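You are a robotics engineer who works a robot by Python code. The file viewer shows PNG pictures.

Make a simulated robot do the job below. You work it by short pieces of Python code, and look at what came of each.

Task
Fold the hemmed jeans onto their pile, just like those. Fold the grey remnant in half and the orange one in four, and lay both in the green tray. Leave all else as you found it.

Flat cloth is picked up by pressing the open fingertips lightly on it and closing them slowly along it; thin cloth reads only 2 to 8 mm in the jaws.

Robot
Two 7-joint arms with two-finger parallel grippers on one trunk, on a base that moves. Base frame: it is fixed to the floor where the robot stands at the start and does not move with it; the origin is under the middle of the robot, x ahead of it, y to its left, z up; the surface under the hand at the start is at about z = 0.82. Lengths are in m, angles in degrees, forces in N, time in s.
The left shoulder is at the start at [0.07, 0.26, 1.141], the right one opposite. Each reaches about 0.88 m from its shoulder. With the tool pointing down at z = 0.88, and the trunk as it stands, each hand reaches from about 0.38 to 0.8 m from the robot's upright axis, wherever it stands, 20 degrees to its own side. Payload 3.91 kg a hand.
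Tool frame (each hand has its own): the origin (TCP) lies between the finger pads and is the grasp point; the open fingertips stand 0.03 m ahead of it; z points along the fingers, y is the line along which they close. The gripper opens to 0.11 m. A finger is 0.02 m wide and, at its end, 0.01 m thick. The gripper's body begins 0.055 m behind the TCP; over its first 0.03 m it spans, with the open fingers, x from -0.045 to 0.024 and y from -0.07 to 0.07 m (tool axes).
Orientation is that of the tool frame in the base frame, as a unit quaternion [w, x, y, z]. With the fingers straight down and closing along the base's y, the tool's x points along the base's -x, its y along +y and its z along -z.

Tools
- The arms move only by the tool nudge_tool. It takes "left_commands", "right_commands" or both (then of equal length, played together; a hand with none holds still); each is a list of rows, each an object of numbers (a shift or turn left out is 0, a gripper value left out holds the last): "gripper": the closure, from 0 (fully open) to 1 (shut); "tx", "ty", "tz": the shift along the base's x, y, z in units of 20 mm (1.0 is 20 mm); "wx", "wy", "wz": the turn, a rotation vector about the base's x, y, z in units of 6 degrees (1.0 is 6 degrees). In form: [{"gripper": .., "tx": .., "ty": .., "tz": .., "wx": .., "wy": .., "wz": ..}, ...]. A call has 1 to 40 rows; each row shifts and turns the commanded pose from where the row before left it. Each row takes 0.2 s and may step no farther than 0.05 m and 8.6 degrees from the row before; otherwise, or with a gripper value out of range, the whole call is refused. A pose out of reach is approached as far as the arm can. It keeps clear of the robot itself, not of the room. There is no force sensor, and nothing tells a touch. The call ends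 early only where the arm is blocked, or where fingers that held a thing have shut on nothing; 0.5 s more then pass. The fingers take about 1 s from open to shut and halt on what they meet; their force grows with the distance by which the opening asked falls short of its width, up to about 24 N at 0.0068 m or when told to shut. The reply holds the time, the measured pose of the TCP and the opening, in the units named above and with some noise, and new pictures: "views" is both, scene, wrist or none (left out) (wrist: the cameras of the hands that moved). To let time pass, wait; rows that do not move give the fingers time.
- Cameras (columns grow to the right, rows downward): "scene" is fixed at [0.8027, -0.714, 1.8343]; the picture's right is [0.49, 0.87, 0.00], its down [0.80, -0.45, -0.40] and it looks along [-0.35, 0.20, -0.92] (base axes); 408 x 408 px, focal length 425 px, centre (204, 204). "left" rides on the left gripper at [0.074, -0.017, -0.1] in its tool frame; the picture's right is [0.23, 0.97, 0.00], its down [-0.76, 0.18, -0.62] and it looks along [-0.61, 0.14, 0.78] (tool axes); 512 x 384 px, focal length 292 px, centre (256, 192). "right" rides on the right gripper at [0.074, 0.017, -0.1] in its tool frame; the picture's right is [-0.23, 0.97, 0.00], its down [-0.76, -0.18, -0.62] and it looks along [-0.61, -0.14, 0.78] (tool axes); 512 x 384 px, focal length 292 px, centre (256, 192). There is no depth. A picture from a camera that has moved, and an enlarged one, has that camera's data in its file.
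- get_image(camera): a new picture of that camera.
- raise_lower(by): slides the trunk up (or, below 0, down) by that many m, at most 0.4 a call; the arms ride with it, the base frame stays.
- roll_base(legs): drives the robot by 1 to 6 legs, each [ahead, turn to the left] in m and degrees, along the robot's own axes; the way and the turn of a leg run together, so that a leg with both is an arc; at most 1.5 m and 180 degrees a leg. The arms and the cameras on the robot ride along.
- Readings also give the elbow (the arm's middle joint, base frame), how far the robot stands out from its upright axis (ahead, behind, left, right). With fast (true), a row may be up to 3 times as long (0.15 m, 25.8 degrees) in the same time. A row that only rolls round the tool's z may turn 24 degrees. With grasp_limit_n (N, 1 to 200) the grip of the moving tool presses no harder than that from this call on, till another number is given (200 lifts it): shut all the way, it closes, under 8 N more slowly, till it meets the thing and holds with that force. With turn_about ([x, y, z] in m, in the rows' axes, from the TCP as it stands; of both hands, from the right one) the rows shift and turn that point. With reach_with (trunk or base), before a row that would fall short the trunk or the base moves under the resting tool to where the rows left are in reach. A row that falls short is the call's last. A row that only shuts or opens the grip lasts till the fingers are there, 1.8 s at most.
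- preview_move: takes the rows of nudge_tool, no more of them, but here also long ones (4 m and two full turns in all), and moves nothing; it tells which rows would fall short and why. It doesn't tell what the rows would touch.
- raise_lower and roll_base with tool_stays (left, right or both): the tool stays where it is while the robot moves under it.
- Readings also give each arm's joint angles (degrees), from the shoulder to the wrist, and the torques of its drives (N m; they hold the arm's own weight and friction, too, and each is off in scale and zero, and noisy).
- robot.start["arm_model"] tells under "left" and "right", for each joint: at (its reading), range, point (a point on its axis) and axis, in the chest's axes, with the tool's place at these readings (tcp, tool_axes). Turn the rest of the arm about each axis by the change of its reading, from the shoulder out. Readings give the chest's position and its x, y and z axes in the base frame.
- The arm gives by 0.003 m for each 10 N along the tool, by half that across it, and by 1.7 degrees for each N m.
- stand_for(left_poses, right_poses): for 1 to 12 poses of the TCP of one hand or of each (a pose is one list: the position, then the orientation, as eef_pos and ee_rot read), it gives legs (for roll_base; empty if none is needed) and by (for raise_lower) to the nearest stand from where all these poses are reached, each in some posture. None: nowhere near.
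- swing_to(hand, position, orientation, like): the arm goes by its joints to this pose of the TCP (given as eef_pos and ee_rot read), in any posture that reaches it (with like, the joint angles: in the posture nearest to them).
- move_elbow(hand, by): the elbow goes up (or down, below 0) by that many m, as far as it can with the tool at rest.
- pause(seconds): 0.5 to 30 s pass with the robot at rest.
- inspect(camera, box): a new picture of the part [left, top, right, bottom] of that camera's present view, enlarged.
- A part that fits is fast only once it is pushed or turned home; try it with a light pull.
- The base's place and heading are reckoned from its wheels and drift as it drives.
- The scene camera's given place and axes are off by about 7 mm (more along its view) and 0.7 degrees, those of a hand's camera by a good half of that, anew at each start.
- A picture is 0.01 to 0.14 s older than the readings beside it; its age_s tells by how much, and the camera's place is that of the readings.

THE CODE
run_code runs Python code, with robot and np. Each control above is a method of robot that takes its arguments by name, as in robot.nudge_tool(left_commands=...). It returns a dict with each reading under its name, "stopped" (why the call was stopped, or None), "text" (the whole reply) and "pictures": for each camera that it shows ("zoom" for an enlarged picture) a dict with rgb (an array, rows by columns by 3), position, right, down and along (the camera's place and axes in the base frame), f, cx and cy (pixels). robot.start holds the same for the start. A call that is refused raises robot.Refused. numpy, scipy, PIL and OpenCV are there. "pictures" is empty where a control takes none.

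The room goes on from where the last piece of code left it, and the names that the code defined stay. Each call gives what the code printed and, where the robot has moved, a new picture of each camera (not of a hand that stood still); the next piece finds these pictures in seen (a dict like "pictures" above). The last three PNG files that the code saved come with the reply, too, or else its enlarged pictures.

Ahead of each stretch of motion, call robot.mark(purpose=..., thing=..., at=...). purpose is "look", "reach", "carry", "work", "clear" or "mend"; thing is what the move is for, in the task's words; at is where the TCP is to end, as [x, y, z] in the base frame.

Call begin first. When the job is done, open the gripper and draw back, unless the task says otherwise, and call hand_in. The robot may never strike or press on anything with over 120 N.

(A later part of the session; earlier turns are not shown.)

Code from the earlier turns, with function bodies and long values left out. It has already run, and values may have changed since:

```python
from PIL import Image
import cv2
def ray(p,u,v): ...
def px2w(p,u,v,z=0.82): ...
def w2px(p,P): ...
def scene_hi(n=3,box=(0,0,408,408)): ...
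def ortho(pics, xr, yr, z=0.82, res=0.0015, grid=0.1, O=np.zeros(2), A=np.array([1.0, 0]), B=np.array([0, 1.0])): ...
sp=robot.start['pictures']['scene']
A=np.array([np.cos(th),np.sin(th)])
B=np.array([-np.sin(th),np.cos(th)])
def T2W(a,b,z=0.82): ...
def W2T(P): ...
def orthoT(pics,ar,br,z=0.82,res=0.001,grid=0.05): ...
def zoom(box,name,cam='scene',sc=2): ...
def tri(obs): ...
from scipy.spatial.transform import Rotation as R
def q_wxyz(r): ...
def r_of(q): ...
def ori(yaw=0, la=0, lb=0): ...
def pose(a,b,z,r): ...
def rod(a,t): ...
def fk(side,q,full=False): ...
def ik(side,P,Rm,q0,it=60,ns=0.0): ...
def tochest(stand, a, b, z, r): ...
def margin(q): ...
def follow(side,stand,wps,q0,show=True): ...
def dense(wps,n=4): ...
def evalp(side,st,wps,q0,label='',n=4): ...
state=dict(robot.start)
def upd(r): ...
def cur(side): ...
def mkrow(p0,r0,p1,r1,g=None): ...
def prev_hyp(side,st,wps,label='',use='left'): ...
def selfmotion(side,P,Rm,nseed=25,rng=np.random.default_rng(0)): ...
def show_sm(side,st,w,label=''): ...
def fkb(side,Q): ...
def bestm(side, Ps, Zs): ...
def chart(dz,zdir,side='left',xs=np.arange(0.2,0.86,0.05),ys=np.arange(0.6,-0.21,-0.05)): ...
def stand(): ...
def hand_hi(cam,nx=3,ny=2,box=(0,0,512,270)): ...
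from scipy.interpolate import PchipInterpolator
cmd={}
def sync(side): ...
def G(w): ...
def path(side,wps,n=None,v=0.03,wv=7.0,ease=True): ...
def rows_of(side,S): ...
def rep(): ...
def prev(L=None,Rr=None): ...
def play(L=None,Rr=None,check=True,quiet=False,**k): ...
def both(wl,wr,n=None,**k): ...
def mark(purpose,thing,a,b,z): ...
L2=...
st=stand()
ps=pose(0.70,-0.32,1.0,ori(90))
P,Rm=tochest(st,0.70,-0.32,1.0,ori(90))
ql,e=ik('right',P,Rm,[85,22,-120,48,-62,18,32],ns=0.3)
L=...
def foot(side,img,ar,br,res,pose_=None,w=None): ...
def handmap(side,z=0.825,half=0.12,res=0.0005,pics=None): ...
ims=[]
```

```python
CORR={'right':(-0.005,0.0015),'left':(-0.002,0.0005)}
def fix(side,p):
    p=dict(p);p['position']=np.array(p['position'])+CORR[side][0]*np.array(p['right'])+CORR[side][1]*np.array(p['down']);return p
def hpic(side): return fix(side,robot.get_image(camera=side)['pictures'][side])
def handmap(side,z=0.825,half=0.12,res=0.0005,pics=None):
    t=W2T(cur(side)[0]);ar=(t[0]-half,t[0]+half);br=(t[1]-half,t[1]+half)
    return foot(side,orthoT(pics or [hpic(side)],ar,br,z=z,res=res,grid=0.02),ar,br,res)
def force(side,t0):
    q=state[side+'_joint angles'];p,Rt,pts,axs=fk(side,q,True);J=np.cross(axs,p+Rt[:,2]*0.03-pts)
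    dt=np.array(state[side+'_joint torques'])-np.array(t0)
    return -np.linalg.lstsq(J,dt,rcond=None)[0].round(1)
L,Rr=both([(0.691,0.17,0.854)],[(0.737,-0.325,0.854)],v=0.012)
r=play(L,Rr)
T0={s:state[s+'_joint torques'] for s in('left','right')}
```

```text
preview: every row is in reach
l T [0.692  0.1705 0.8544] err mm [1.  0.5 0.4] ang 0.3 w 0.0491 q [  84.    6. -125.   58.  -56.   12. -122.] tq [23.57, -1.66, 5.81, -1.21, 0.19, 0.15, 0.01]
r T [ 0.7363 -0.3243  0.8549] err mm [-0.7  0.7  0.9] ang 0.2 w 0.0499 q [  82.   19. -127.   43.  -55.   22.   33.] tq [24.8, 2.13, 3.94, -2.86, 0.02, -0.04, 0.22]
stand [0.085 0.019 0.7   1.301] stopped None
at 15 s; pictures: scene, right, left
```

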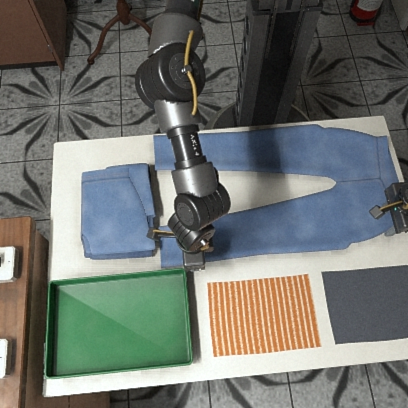

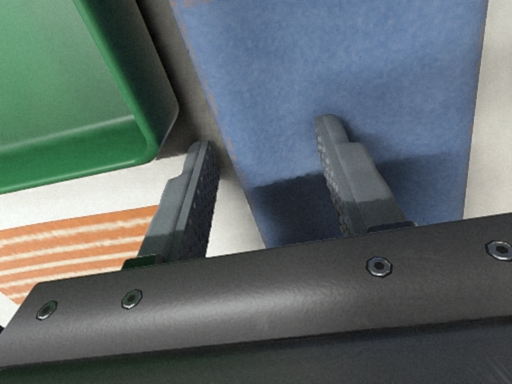

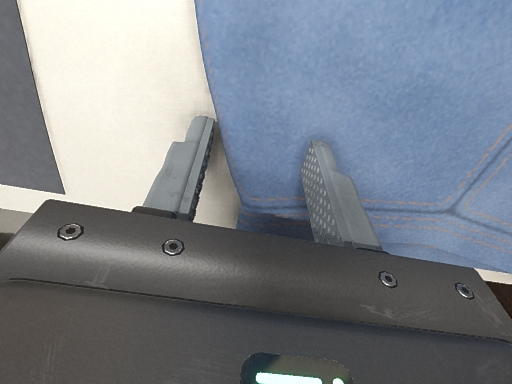

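```python
def tq(side,n=6):
    return np.mean([robot.get_image(camera=side).get(side+'_joint torques',state[side+'_joint torques']) for _ in range(n)],0)
print(robot.get_image(camera='left').keys())
def step(dzl,dzr,n=1):
    def one(s,dz):
        if dz is None: return None
        p,r,g=cmd[s];return [(p+[0,0,dz*(k+1)/n],r,g) for k in range(n)]
    return play(one('left',dzl),one('right',dzr),check=False)
r=step(-0.003,-0.003)
print({s:force(s,T0[s]) for s in T0})
r=step(-0.002,-0.002)
print({s:force(s,T0[s]) for s in T0})
```

```text
dict_keys(['stopped', 'text', 'taken', 'pictures'])
l T [0.6918 0.1704 0.8534] err mm [0.8 0.4 2.4] ang 0.3 w 0.0489 q [  84.    5. -125.   58.  -56.   12. -122.] tq [21.94, -1.57, 5.34, -1.67, 0.19, 0.14, -0.01]
r T [ 0.736  -0.3245  0.8536] err mm [-1.   0.5  2.6] ang 0.2 w 0.0499 q [  81.   19. -127.   42.  -55.   22.   33.] tq [22.54, 0.92, 2.75, -3.07, 0.13, 0.22, 0.1]
stand [0.085 0.019 0.7   1.301] stopped None
{'left': array([-1.3,  0. ,  4. ]), 'right': array([-1.4, -0.4,  5.2])}
l T [0.6918 0.1704 0.853 ] err mm [0.8 0.4 4. ] ang 0.4 w 0.0489 q [  83.    5. -125.   58.  -56.   13. -122.] tq [20.48, -2.1, 5.08, -0.9, 0.18, 0.11, 0.05]
r T [ 0.7361 -0.3246  0.8532] err mm [-0.9  0.4  4.2] ang 0.1 w 0.0499 q [  81.   19. -127.   41.  -55.   22.   33.] tq [21.3, 0.93, 2.48, -2.54, 0.0, 0.19, 0.1]
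stand [0.085 0.019 0.7   1.301] stopped None
{'left': array([-0.3,  0.6,  6. ]), 'right': array([-0.7, -0.4,  6.8])}
at 16 s; pictures: scene
```

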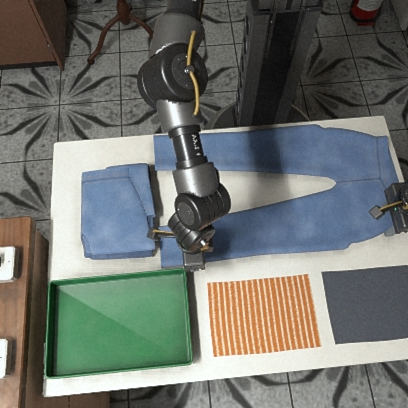

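```python
mark('work','hemmed jeans',0.727,-0.325,0.851)
def hold(S,n): return S+[S[-1]]*n
L,Rr=both([(0.683,0.17,0.850,None,1.0)],[(0.729,-0.325,0.850,None,1.0)],n=10,ease=False)
r=play(hold(L,2),hold(Rr,2),check=False)
```

```text
l T [0.684  0.1696 0.8536] err mm [ 1.  -0.4  3.6] ang 0.3 w 0.0078 q [  84.    7. -124.   61.  -56.   11. -121.] tq [20.17, -0.62, 5.01, -0.74, -0.19, 0.23, 0.09]
r T [ 0.7291 -0.3241  0.8533] err mm [0.1 0.9 3.3] ang 0.1 w 0.0044 q [  82.   21. -126.   45.  -55.   20.   34.] tq [22.27, 2.49, 2.77, -3.06, -0.05, -0.34, 0.12]
stand [0.085 0.019 0.7   1.301] stopped None
at 25 s; pictures: scene, right, left
```

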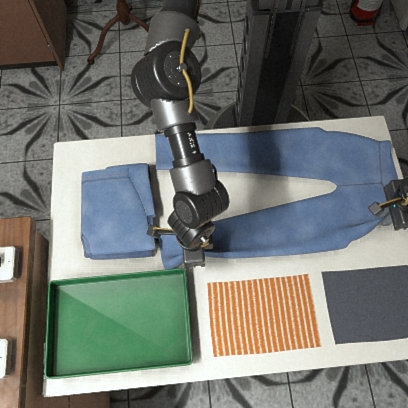

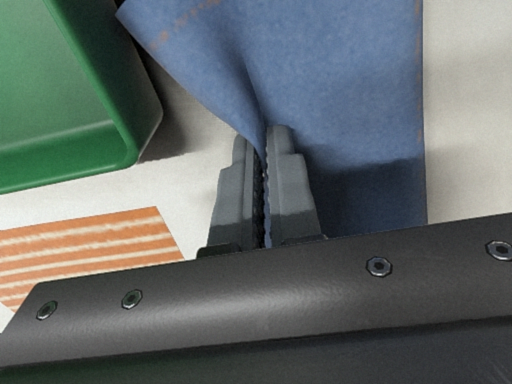

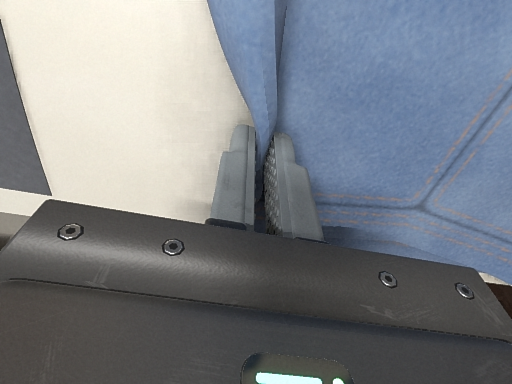

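```python
SOFF=np.array([0.008,-0.002])   # scene camera -> robot readings, table axes
def fixs(p):
    p=dict(p);p['position']=np.array(p['position'])+np.r_[SOFF[0]*A+SOFF[1]*B,0];return p
def smap(ar=(0.33,0.83),br=(-0.65,0.33),z=0.828,res=0.001,name='o1.png',n=4,grid=0.05):
    c=np.array([w2px(fixs(sp),T2W(a,b,z)) for a in ar for b in br]);box=[max(0,c[:,0].min()),max(0,c[:,1].min()),min(408,c[:,0].max()),min(408,c[:,1].max())]
    w=box[2]-box[0];h=box[3]-box[1];s=max(68,max(w,h)/n);pics=[]
    for i in range(int(np.ceil(w/s))):
        for j in range(int(np.ceil(h/s))):
            x0=min(box[0]+i*s,408-s);y0=min(box[1]+j*s,408-s)
            b=[max(0,int(x0)-2),max(0,int(y0)-2),min(408,int(x0+s)+3),min(408,int(y0+s)+3)]
            pics.append(fixs(robot.inspect(camera='scene',box=b)['pictures']['zoom']))
    im=orthoT(pics,ar,br,z=z,res=res,grid=grid);Image.fromarray(im).save(name);return pics
_=smap()
```

```text
at 25 s; pictures: o1.png
```

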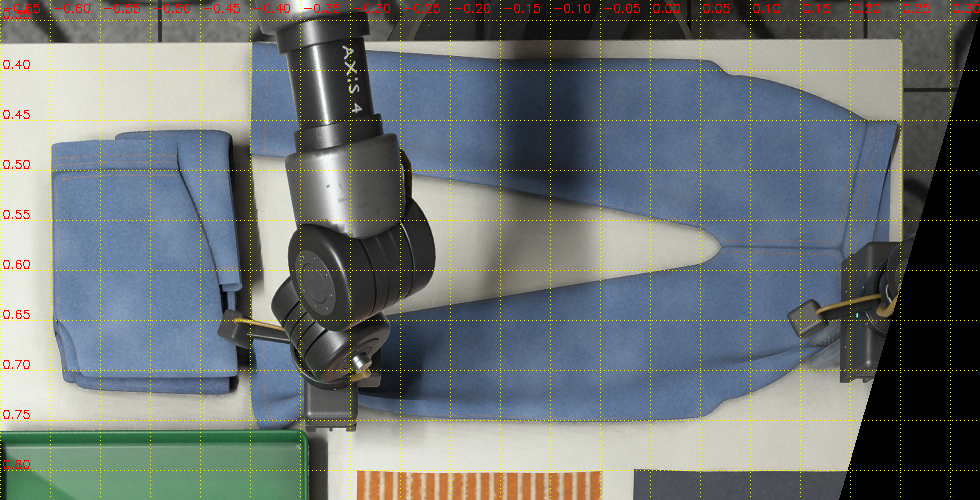

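```python
def tip(a,b,z,r,g=None):
    t=W2T(T2W(a,b,z)-r.apply([0,0,0.03]));return (t[0],t[1],t[2],r,g)
def fold1(la):
    o=lambda k: ori(90,la*k)
    wl=[tip(0.672,0.17,0.862,o(.05)),tip(0.635,0.17,0.902,o(.2)),tip(0.58,0.17,0.918,o(.45)),tip(0.535,0.17,0.908,o(.7)),tip(0.503,0.17,0.885,o(.9)),tip(0.483,0.17,0.858,o(1))]
    wr=[tip(0.715,-0.325,0.882,o(.05)),tip(0.66,-0.325,0.945,o(.2)),tip(0.575,-0.325,0.972,o(.45)),tip(0.505,-0.325,0.95,o(.7)),tip(0.458,-0.325,0.908,o(.9)),tip(0.428,-0.325,0.868,o(1))]
    return both(wl,wr,n=28)
for la in (45,35,25):
    L,Rr=fold1(la);print(la)
    if prev(L,Rr): break
```

```text
45
preview: left hand would fall short: row 23, 24, 25, 26, 27 (row 23: joint 3, 5 at its end (1 is at the shoulder); short by 0.013 m and 3.0 degrees; another posture of the arm reaches the last pose; with reach_with the robot looks for a place from which the rows are in reach)
35
preview: left hand would fall short: row 27 (row 27: joint 3, 5 at its end (1 is at the shoulder); short by 0.005 m and 1.0 degrees; another posture of the arm reaches the last pose; with reach_with the robot looks for a place from which the rows are in reach)
25
preview: every row is in reach
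at 25 s; pictures: scene
```

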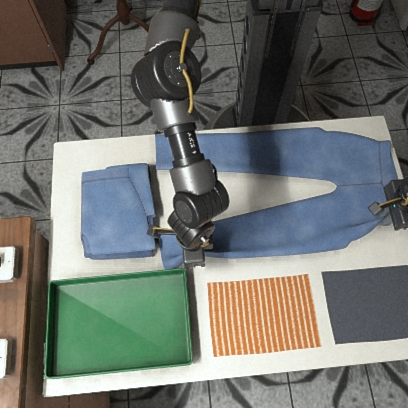

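```python
L,Rr=fold1(30)
mark('work','hemmed jeans',0.413,-0.325,0.89)
if prev(L,Rr):
    r=play(L[:19],Rr[:19],check=False)
    _=smap()
```

```text
preview: every row is in reach
l T [0.5314 0.1695 0.9388] err mm [ 0.8 -0.5  0.5] ang 0.1 w 0.0068 q [  94.   15. -123.  124.  -66.  -33.  -75.] tq [18.52, -0.59, 6.89, 1.27, -0.38, -0.09, 0.03]
r T [ 0.5029 -0.3243  0.9834] err mm [-0.5  0.7  0.9] ang 0.5 w 0.0042 q [  98.   58. -119.  136.  -66.  -32.   74.] tq [13.66, -0.43, 5.99, 0.3, -0.04, -0.4, 0.09]
stand [0.085 0.019 0.7   1.301] stopped None
at 30 s; pictures: scene, right, left, o1.png
```

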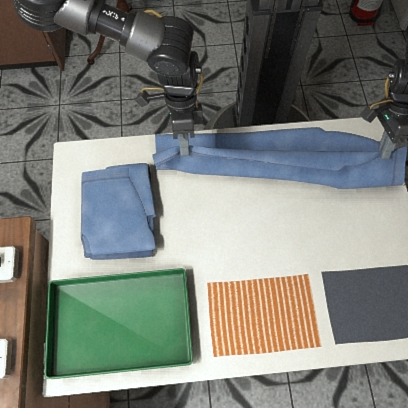

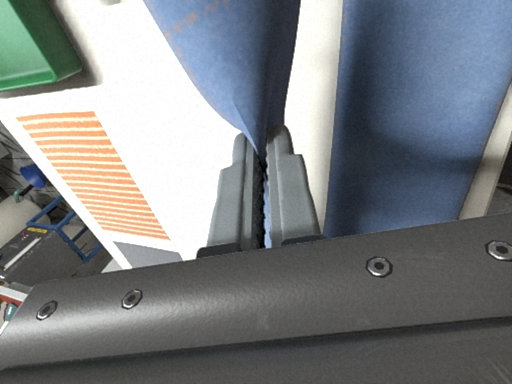

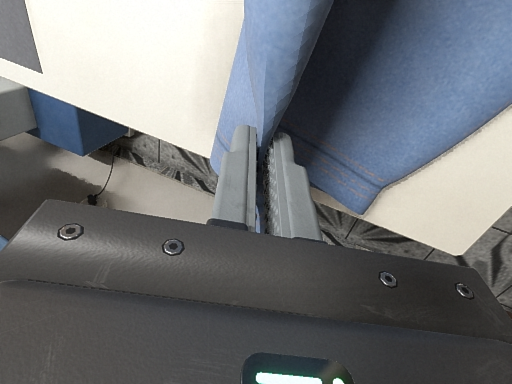

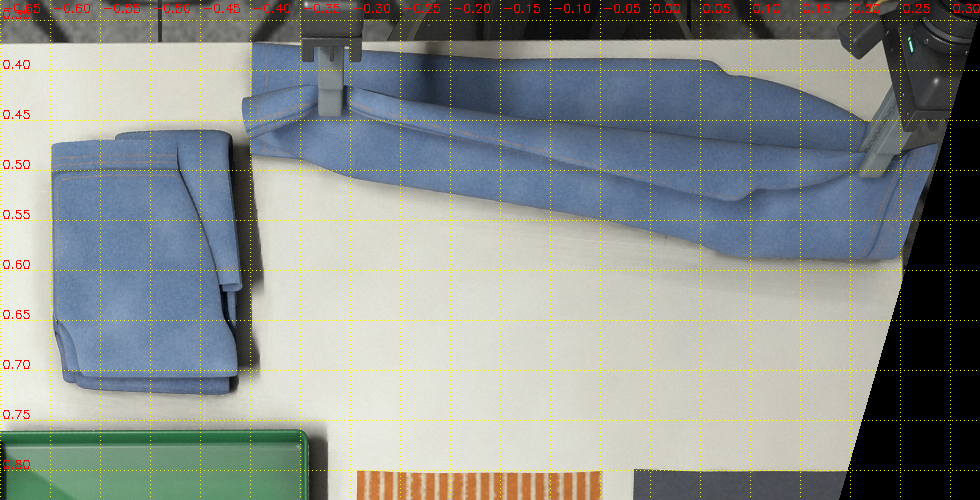

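```python
p=zoom([145,105,245,205],'z1.png');p=zoom([290,100,408,218],'z2.png')
```

```text
at 31 s; pictures: z1.png, z2.png
```

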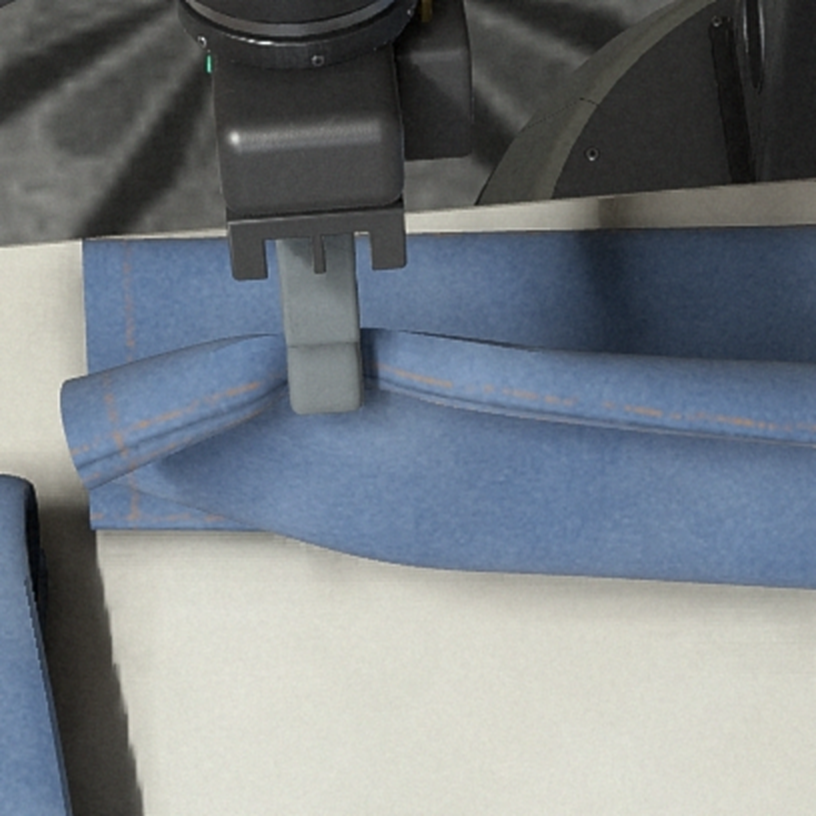

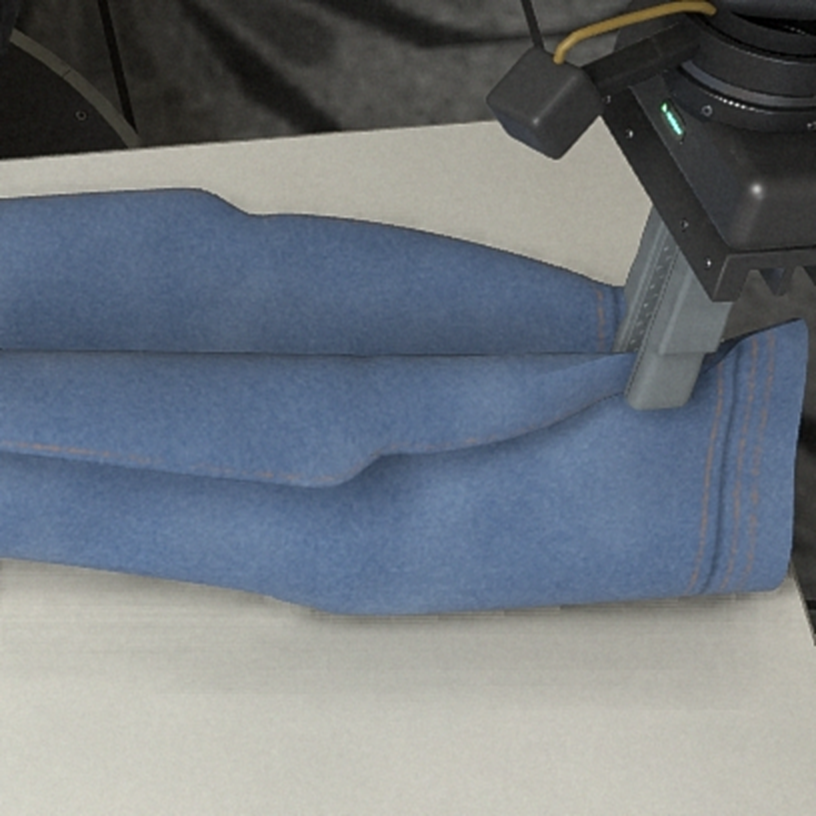

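```python
r=play(L[19:],Rr[19:])
_=smap(ar=(0.3,0.65))
```

```text
preview: every row is in reach
l T [0.4688 0.17   0.8837] err mm [ 0.8 -0.  -0.3] ang 0.1 w 0.0065 q [  87.   -6. -144.  130.  -74.  -56.  -36.] tq [17.14, -0.49, 4.22, 3.7, -0.72, 0.05, 0.04]
r T [ 0.4126 -0.324   0.8944] err mm [-0.4  1.   0.4] ang 0.3 w 0.0042 q [  50.   73. -104.  140.  -17.  -66.   20.] tq [7.52, 10.31, 3.96, 4.67, 0.63, -0.4, 0.17]
stand [0.085 0.019 0.7   1.3  ] stopped None
at 33 s; pictures: scene, right, left, o1.png
```

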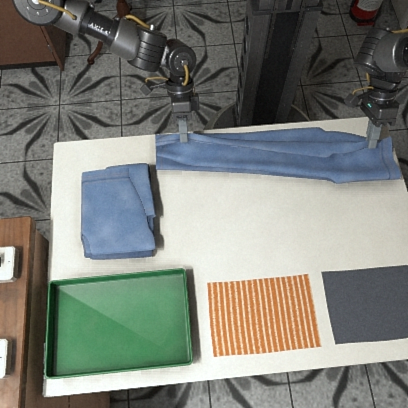

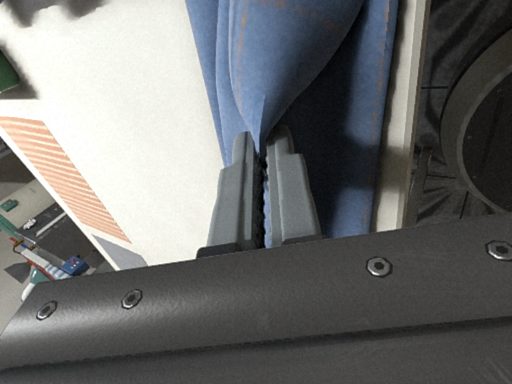

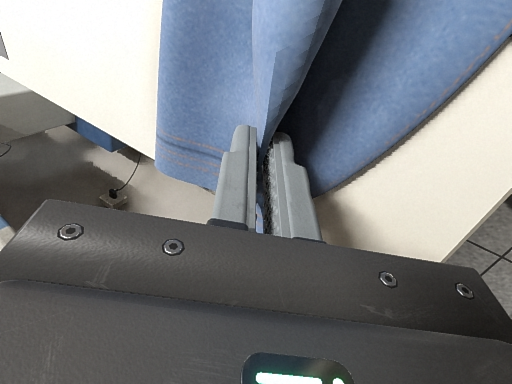

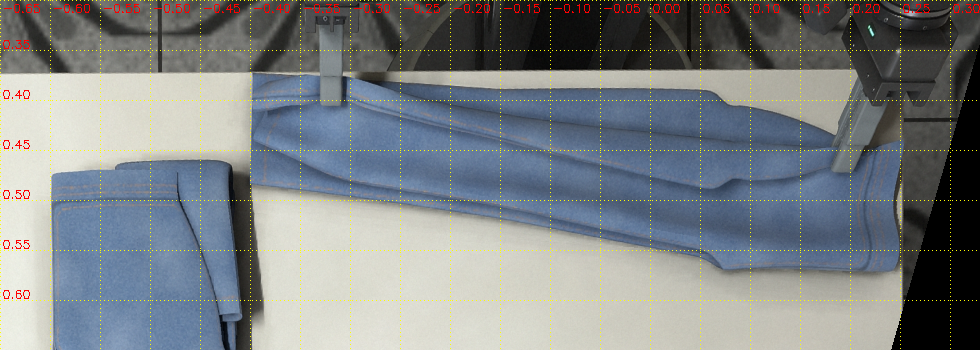

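```python
p=zoom([145,115,225,195],'z1.png');p=zoom([290,100,408,218],'z2.png');p=zoom([150,0,430,210],'z3.png','right',sc=2)
```

```text
at 34 s; pictures: z1.png, z2.png, z3.png
```

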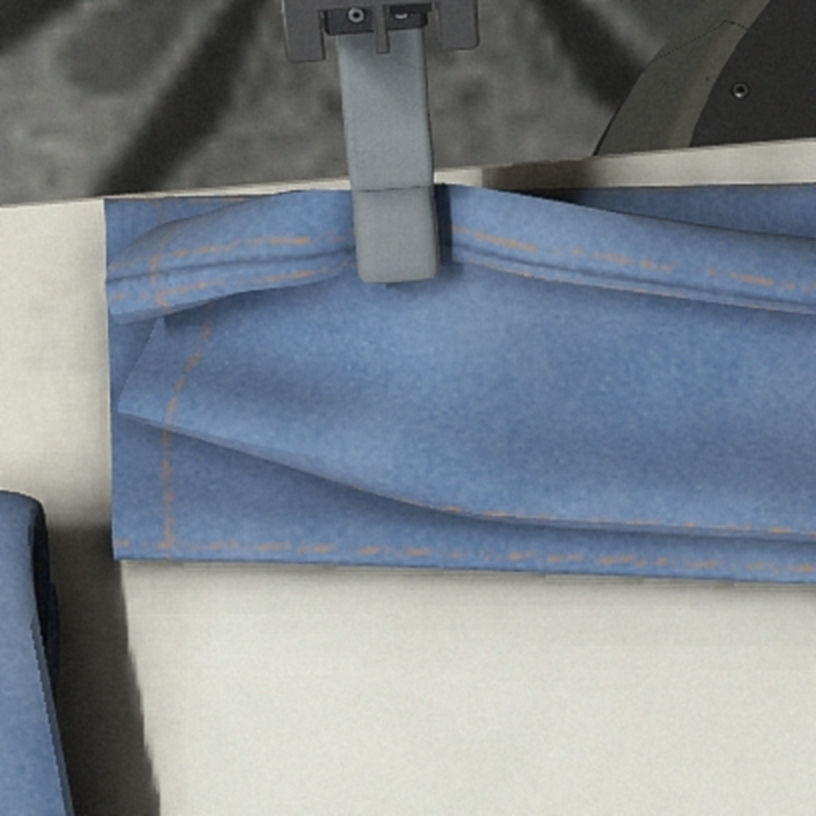

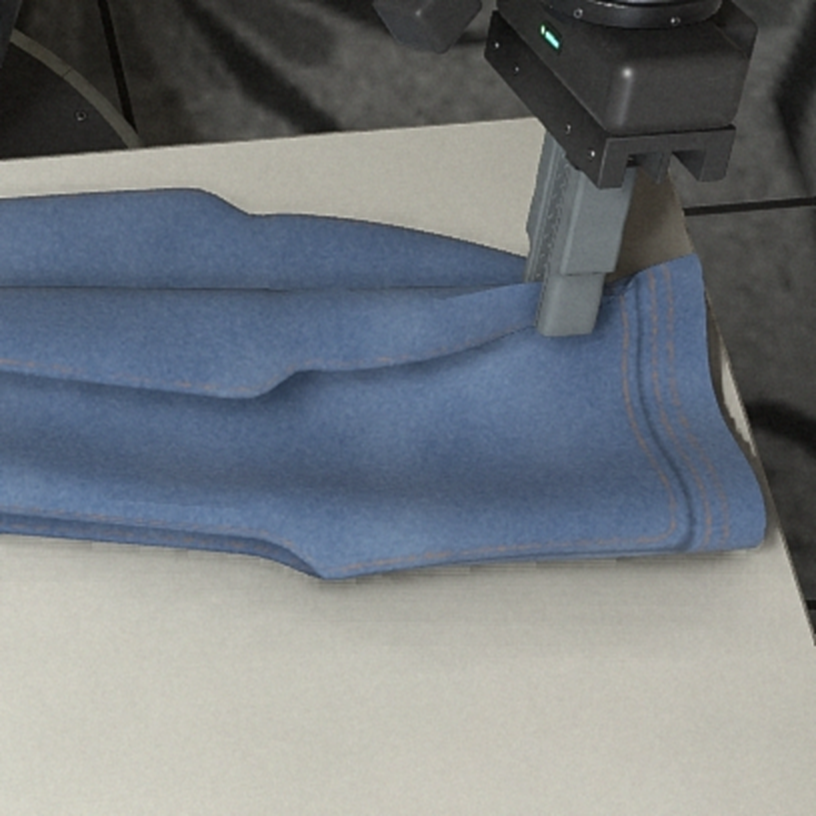

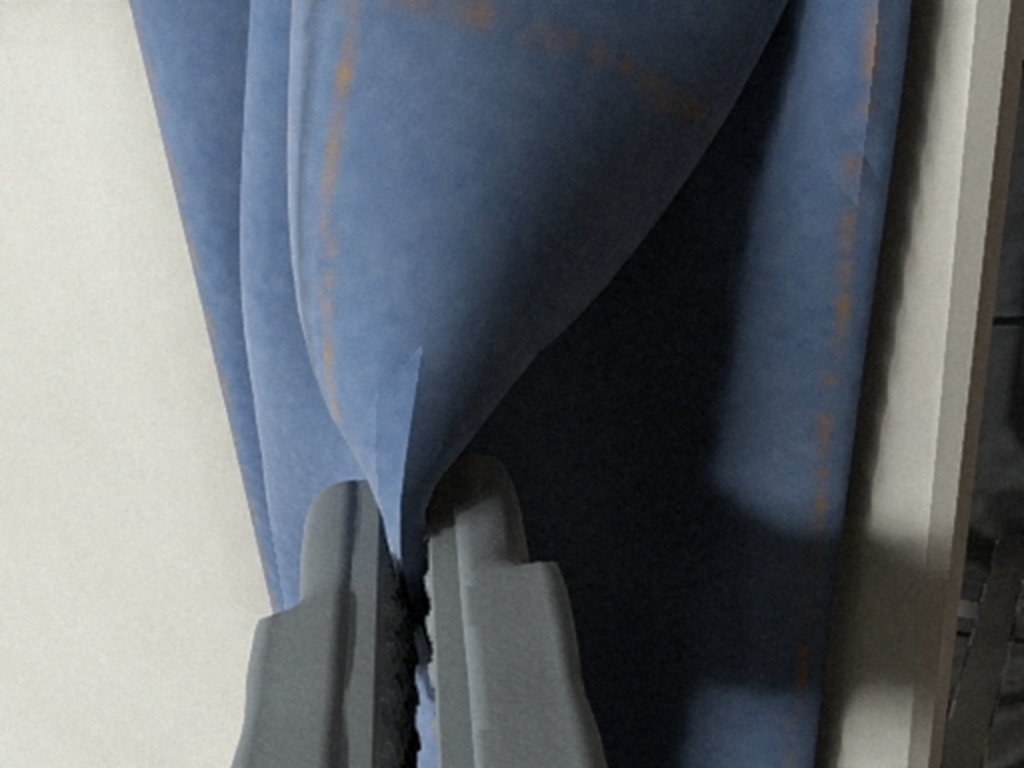

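```python
o=ori(90,30)
L,Rr=both([tip(0.481,0.17,0.845,ori(90,28))],[tip(0.429,-0.325,0.843,o)],n=4)
r=play(L,Rr,quiet=True)
if r:
    mark('clear','hemmed jeans',0.40,-0.325,0.95)
    L,Rr=both([tip(0.478,0.17,0.853,ori(90,28),G(0.035)),tip(0.455,0.175,0.885,ori(90,22),G(0.05)),tip(0.45,0.19,0.93,ori(90,10),G(0.05))],
              [tip(0.426,-0.325,0.851,o,G(0.035)),tip(0.398,-0.325,0.885,ori(90,26),G(0.05)),tip(0.39,-0.34,0.93,ori(90,12),G(0.05))],n=13)
    def opening(side,w,dz,n=4):
        p,rr,g=cmd[side];return [(p+[0,0,dz*(k+1)/n],rr,G(w)) for k in range(n)]
    r=play(opening('left',0.035,0.008),opening('right',0.035,0.008),quiet=True)
    L,Rr=both([tip(0.458,0.172,0.885,ori(90,20),G(0.05)),tip(0.45,0.19,0.93,ori(90,5),G(0.05))],
              [tip(0.400,-0.325,0.885,ori(90,24),G(0.05)),tip(0.39,-0.34,0.93,ori(90,8),G(0.05))],n=8)
    r=play(L,Rr)
    _=smap(ar=(0.3,0.65))
```

```text
preview: every row is in reach
preview: every row is in reach
preview: right hand would fall short: row 3, 4, 5, 6, 7 (row 3: joint 4 at its end (1 is at the shoulder); short by 0.005 m and 1.0 degrees; the last pose is in reach with the trunk moved by 0.05 m; with reach_with the robot looks for a place from which the rows are in reach)
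NOT MOVED
at 36 s; pictures: scene, right, left, o1.png
```

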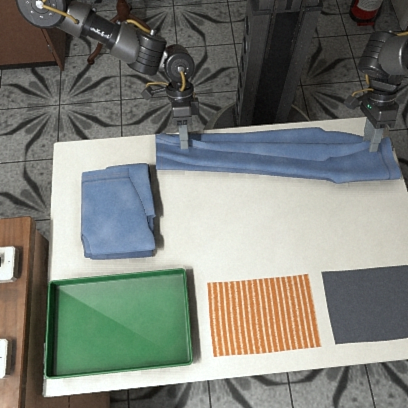

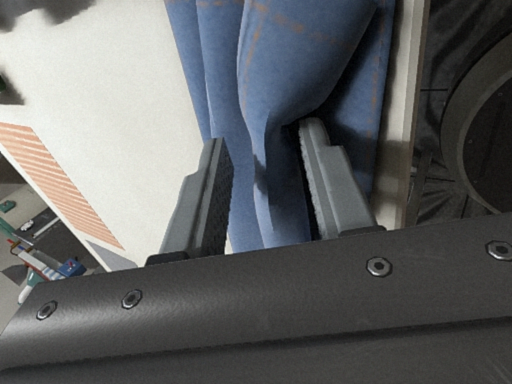

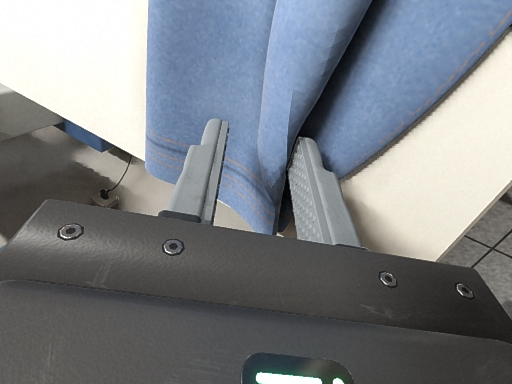

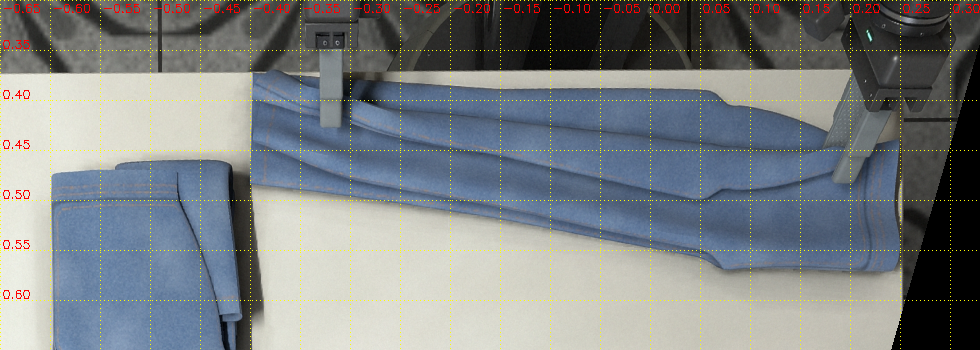

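```python
def fing(a,b,z,r,w,sg,g=True):
    # pose that puts the inner tip edge of finger sg (+1: tool +y) at (a,b,z)
    t=W2T(T2W(a,b,z)-r.apply([0,sg*w/2,0.03]));return (t[0],t[1],t[2],r,G(w))
print(W2T(np.r_[ori(90).apply([0,1,0])]))
mark('mend','hemmed jeans',0.37,-0.325,0.95)
w=0.035
wl=[fing(0.494,0.168,0.845,ori(90,8),w,-1),fing(0.468,0.16,0.847,ori(90,0),w,-1),fing(0.425,0.15,0.858,ori(90,-5),w,-1),fing(0.42,0.165,0.91,ori(90,-5),w,-1)]
wr=[fing(0.443,-0.325,0.845,ori(90,8),w,-1),fing(0.42,-0.325,0.849,ori(90,0),w,-1),fing(0.385,-0.325,0.862,ori(90,-5),w,-1),fing(0.39,-0.345,0.91,ori(90,-8),w,-1)]
L,Rr=both(wl,wr,n=13)
r=play(L,Rr)
_=smap(ar=(0.3,0.65))
```

```text
[-1.  0.  0.]
preview: every row is in reach
l T [0.4061 0.1655 0.941 ] err mm [ 0.9  0.5 -0.4] ang 0.2 w 0.0346 q [  92.   15. -119.  133.  -65.  -13.  -67.] tq [17.4, -1.48, 7.13, 2.41, 0.15, 0.29, 0.03]
r T [ 0.3765 -0.3444  0.9431] err mm [-0.4  0.6  1. ] ang 0.3 w 0.0351 q [  88.   62. -115.  138.  -74.  -13.   74.] tq [11.29, 1.58, 5.17, 1.89, -0.08, 0.18, 0.1]
stand [0.085 0.019 0.7   1.3  ] stopped None
at 39 s; pictures: scene, right, left, o1.png
```

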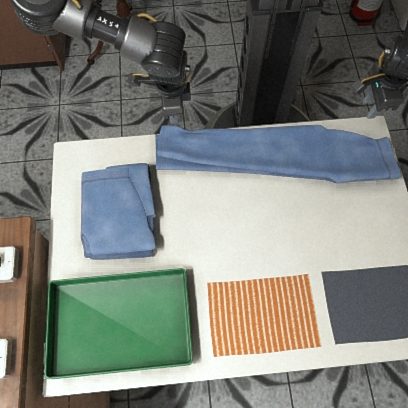

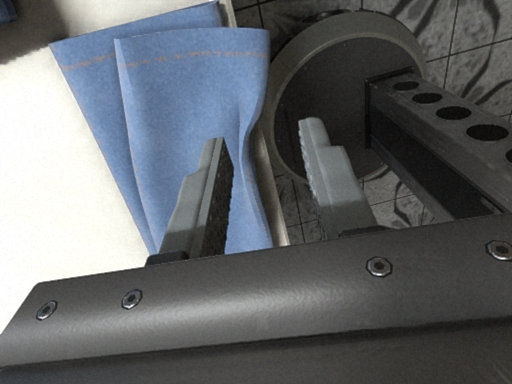

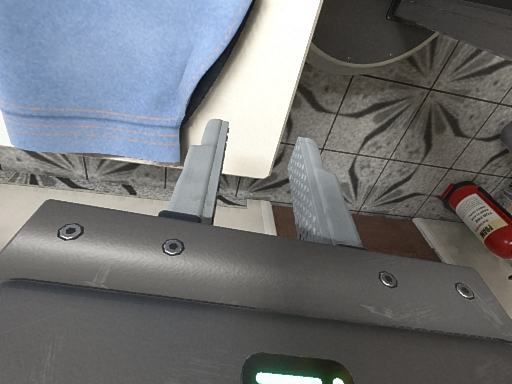

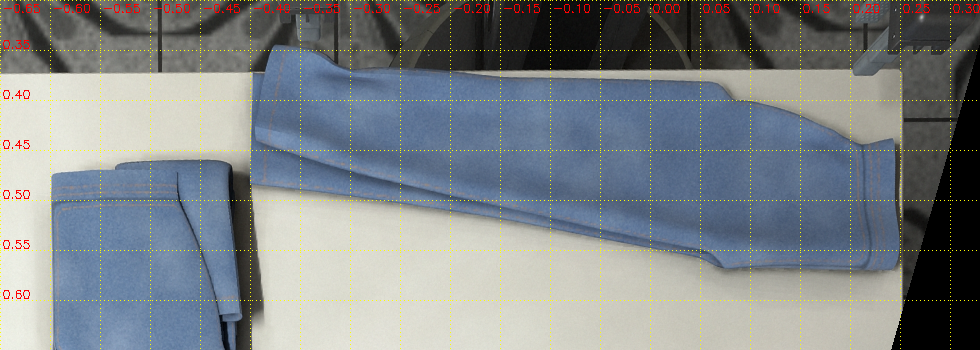

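```python
p=zoom([145,112,225,192],'z1.png');p=zoom([20,0,340,240],'z3.png','right',sc=2)
Image.fromarray(np.hstack([handmap('right',0.832),handmap('left',0.835)])).save('o2.png')
```

```text
Traceback (most recent call last):
  File "code29", line 3, in <module>
    Image.fromarray(np.hstack([handmap('right',0.832),handmap('left',0.835)])).save('o2.png')
                    ~~~~~~~~~^^^^^^^^^^^^^^^^^^^^^^^^^^^^^^^^^^^^^^^^^^^^^^^^
ValueError: all the input array dimensions except for the concatenation axis must match exactly, but along dimension 0, the array at index 0 has size 480 and the array at index 1 has size 481
at 39 s; pictures: z1.png, z3.png
```

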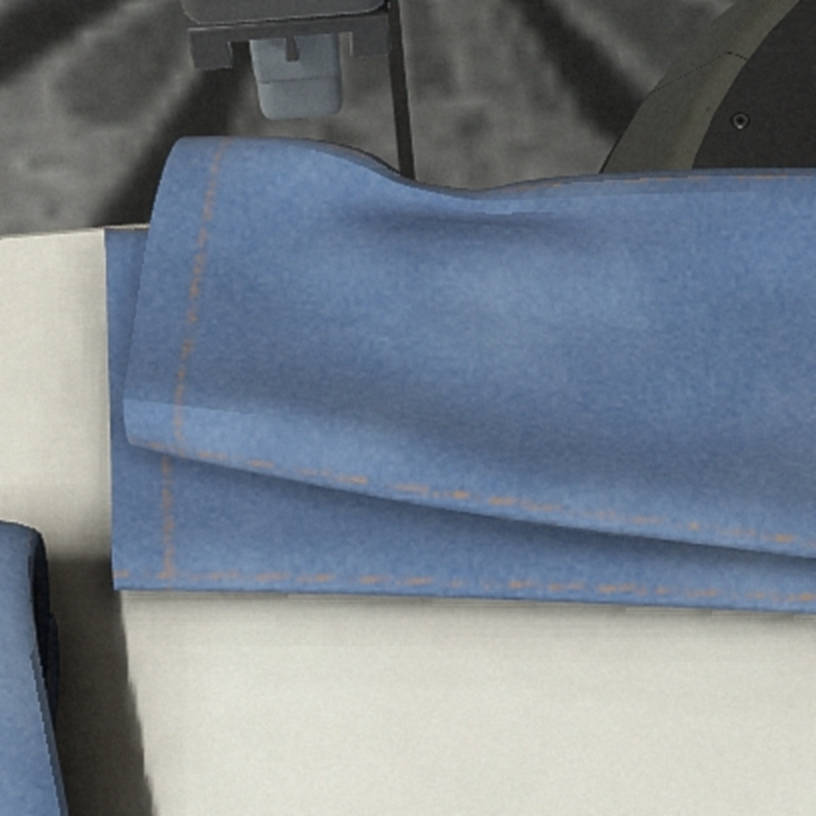

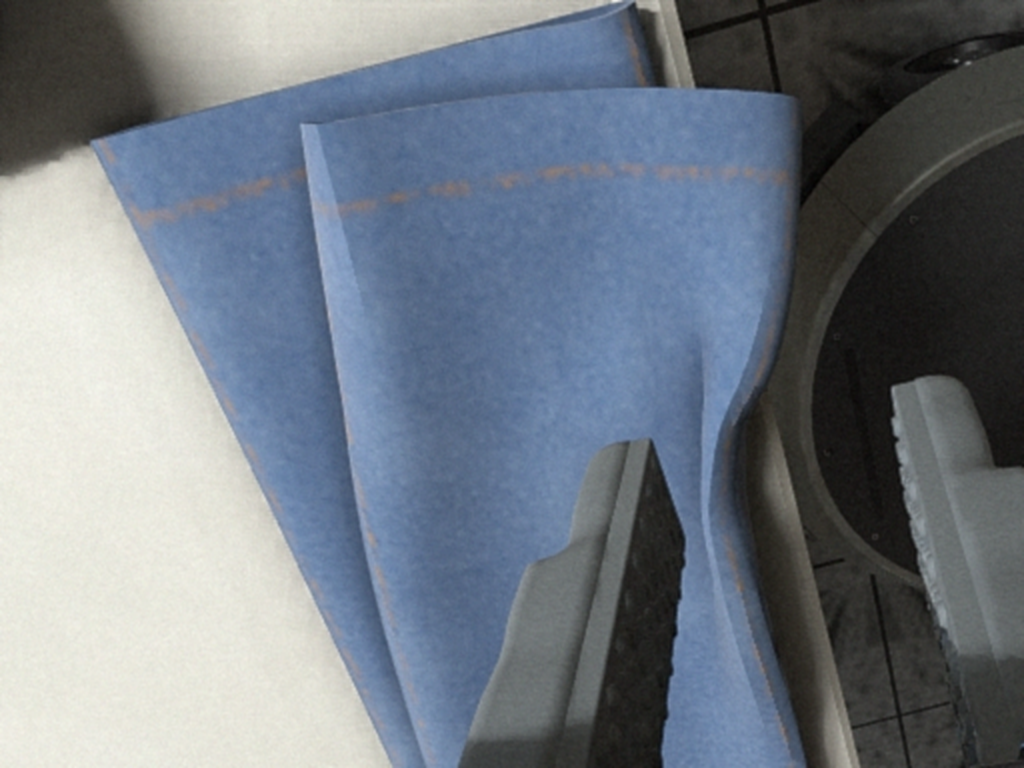

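```python
mark('mend','hemmed jeans',0.444,-0.372,0.856)
o=ori(90,-2)
Rr=path('right',[fing(0.476,-0.368,0.87,o,0.068,-1),fing(0.479,-0.370,0.826,o,0.068,-1)],v=0.018)
r=play(None,Rr)
Image.fromarray(handmap('right',0.83)).save('o2.png')
```

```text
preview: every row is in reach
l T [0.4059 0.1652 0.9411] err mm [ 0.7  0.2 -0.3] ang 0.3 w 0.0346 q [  92.   15. -119.  133.  -65.  -13.  -67.] tq [17.01, -1.46, 6.8, 2.14, 0.14, 0.22, -0.01]
r T [ 0.4461 -0.3698  0.858 ] err mm [0.  0.2 0.8] ang 0.6 w 0.0663 q [  78.   60. -116.  117.  -61.  -20.   54.] tq [13.34, 4.33, 5.7, 2.31, 0.03, -0.11, 0.15]
stand [0.085 0.019 0.7   1.301] stopped None
at 42 s; pictures: scene, right, o2.png
```

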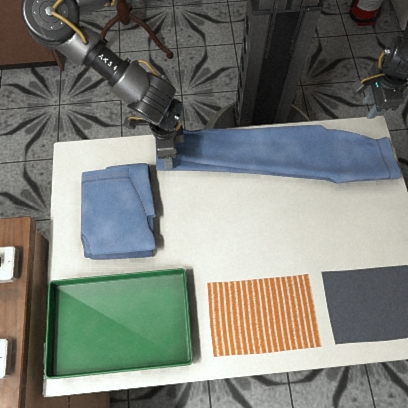

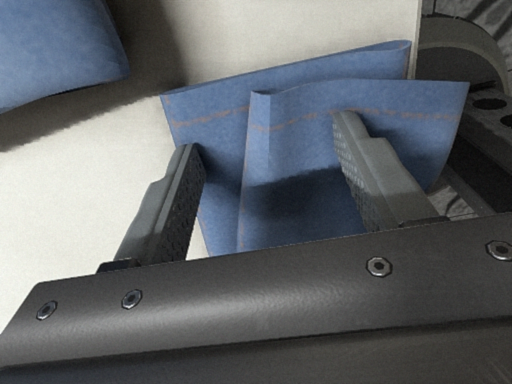

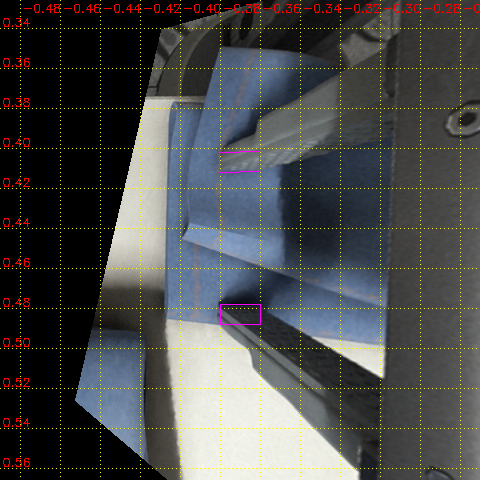

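```python
def S_(w): return (T2W(*w[:3]),w[3],w[4])
Rr=[S_(fing(0.479,-0.370,0.8235,o,0.068,-1))]
for k in range(1,8):
    Rr.append(S_(fing(0.479,-0.370-0.0005*k,0.8235,o,0.068-0.005*k,-1)))
r=play(None,Rr)
Image.fromarray(handmap('right',0.83)).save('o2.png')
```

```text
preview: every row is in reach
l T [0.4055 0.1653 0.9412] err mm [ 0.3  0.3 -0.2] ang 0.2 w 0.0346 q [  92.   15. -119.  133.  -65.  -13.  -67.] tq [17.3, -0.87, 6.7, 2.72, 0.16, 0.2, 0.01]
r T [ 0.4629 -0.3724  0.8552] err mm [-0.7  1.1  1.1] ang 0.2 w 0.0325 q [  78.   59. -115.  113.  -60.  -18.   51.] tq [13.89, 2.91, 5.94, 0.92, 0.16, -0.17, 0.1]
stand [0.085 0.019 0.7   1.301] stopped None
at 44 s; pictures: scene, right, o2.png
```

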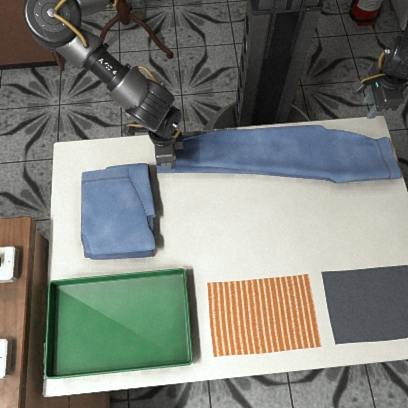

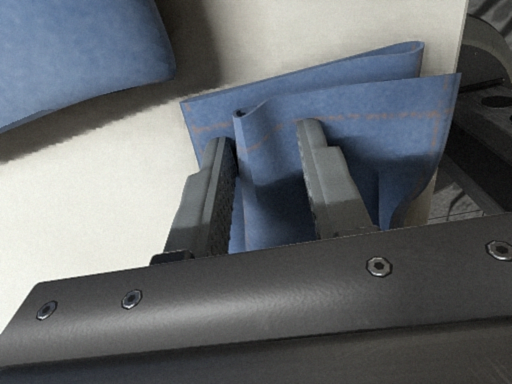

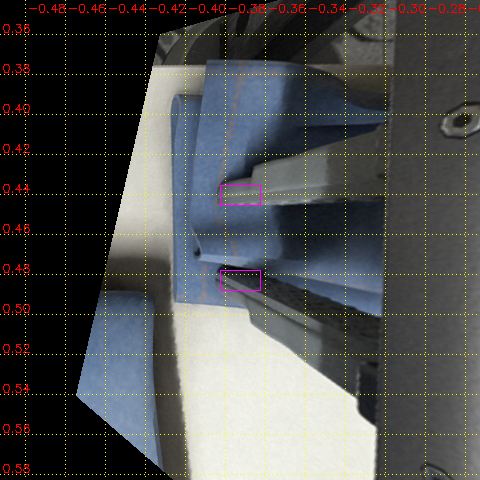

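```python
p=zoom([145,112,225,192],'z1.png');p=zoom([170,20,480,252],'z3.png','right',sc=2)
```

```text
at 44 s; pictures: z1.png, z3.png
```

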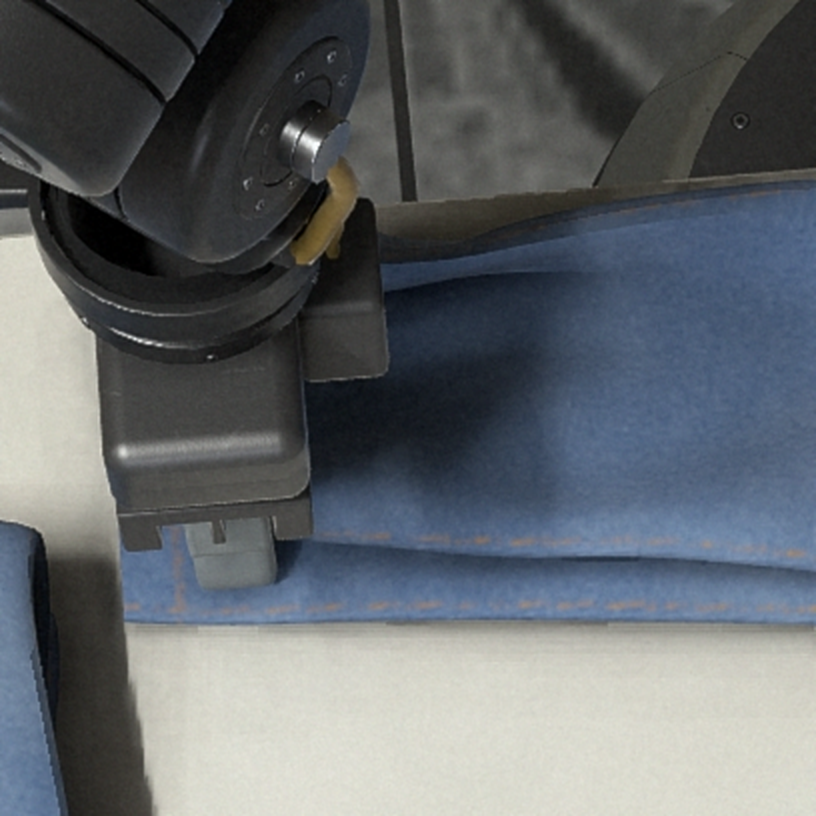

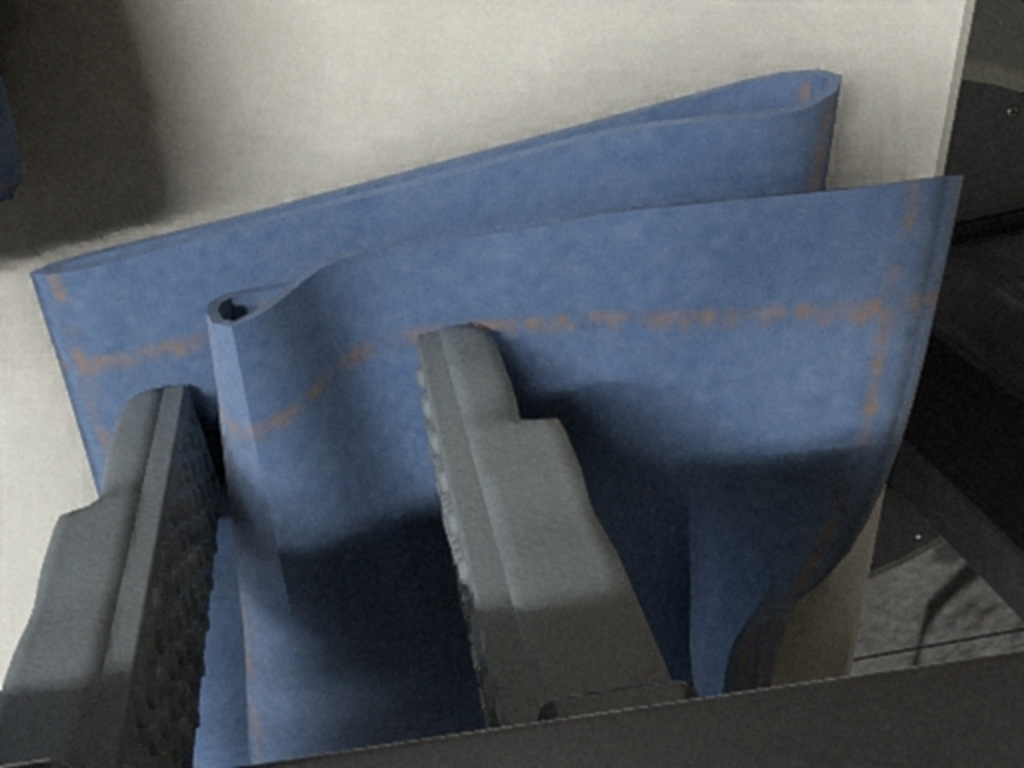

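```python
Rr=[]
for k,(w,z) in enumerate([(0.028,0.8255),(0.022,0.8275),(0.016,0.829),(0.010,0.830),(0.004,0.830),(0.0,0.830),(0.0,0.830),(0.0,0.830)]):
    Rr.append(S_(fing(0.479,-0.3735,z,o,w,-1)))
r=play(None,Rr,grasp_limit_n=10)
Image.fromarray(seen['right']['rgb']).save('z3.png') if False else None
p=zoom([150,20,460,252],'z3.png','right',sc=2)
```

```text
preview: every row is in reach
l T [0.4059 0.1652 0.9411] err mm [ 0.7  0.2 -0.3] ang 0.3 w 0.0346 q [  92.   15. -119.  133.  -65.  -13.  -67.] tq [17.08, -0.69, 6.9, 2.35, 0.18, 0.19, 0.06]
r T [ 0.4803 -0.373   0.8606] err mm [0.2 0.5 0.6] ang 0.3 w 0.0029 q [  79.   58. -114.  111.  -61.  -15.   50.] tq [14.02, 3.99, 6.04, 1.83, 0.04, -0.13, 0.13]
stand [0.085 0.019 0.7   1.301] stopped None
at 45 s; pictures: scene, right, z3.png
```

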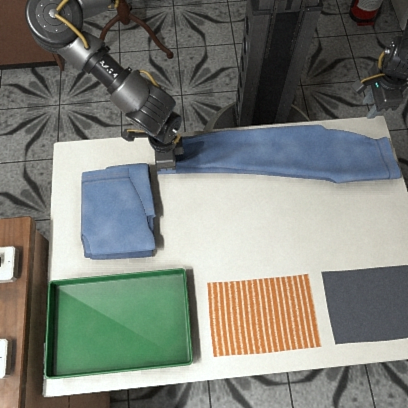

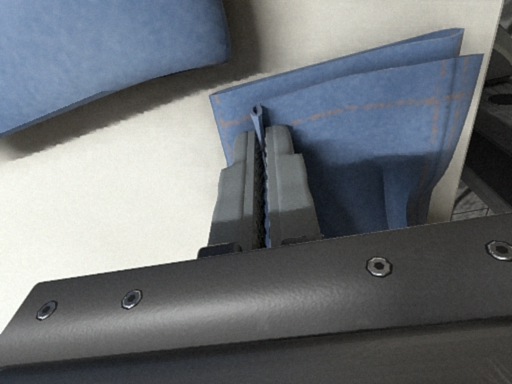

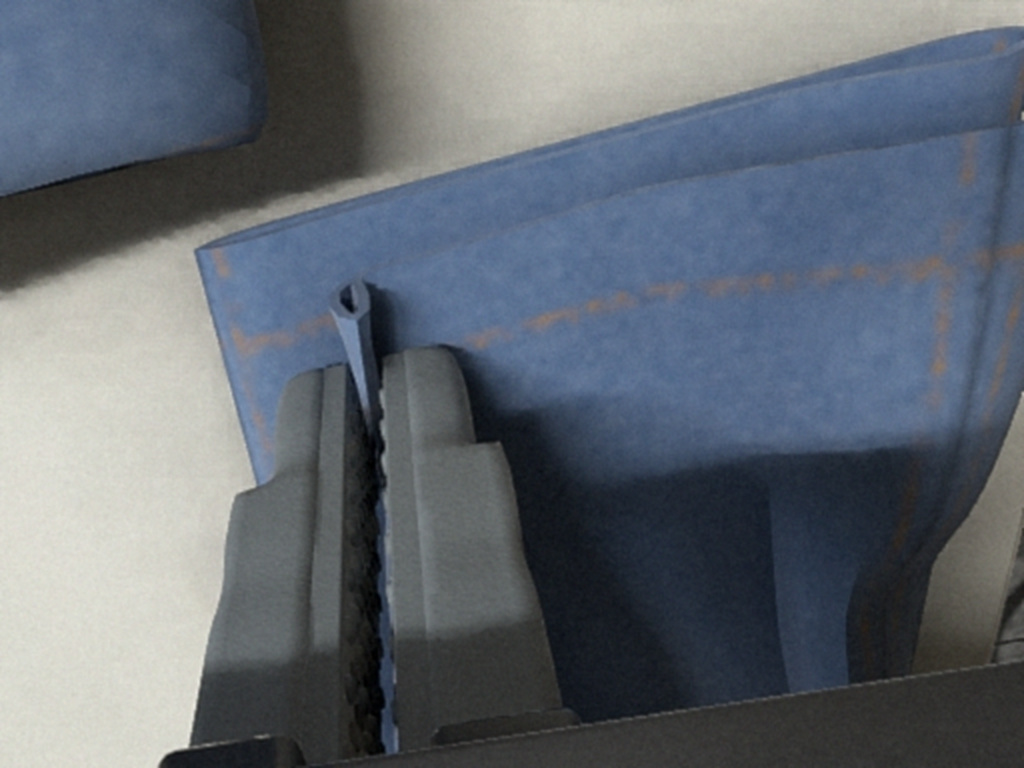

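```python
Rr=path('right',[(0.483,-0.378,0.88,ori(90,-8)),(0.488,-0.381,0.872,ori(90,-15))],n=6)
r=play(None,Rr,quiet=True)
if r:
    mark('reach','hemmed jeans',0.445,-0.385,0.92)
    p,rr,g=cmd['right']
    Rr=[(p+[0,0,0.001*k],rr,G(0.035)) for k in (1,2,3)]
    c0=cmd['right'];cmd['right']=Rr[-1]
    Rr+=path('right',[(0.488,-0.38,0.915,ori(100,-8),G(0.055)),(0.445,-0.385,0.93,ori(180,0,5),G(0.055))],n=14);cmd['right']=c0
    r=play(None,Rr,grasp_limit_n=200)
    _=smap(ar=(0.3,0.65))
```

```text
preview: every row is in reach
preview: every row is in reach
l T [0.406  0.1652 0.9411] err mm [ 0.8  0.2 -0.3] ang 0.3 w 0.0346 q [  92.   15. -119.  133.  -65.  -12.  -67.] tq [17.38, -1.41, 6.78, 2.57, 0.14, 0.17, 0.05]
r T [ 0.4448 -0.3845  0.9304] err mm [-0.2  0.5  0.4] ang 0.4 w 0.0551 q [  89.   70. -115.  125.  -64.  -12.  -38.] tq [11.13, 0.7, 5.9, 1.67, 0.18, -0.04, 0.24]
stand [0.085 0.019 0.7   1.3  ] stopped None
at 51 s; pictures: scene, right, o1.png
```

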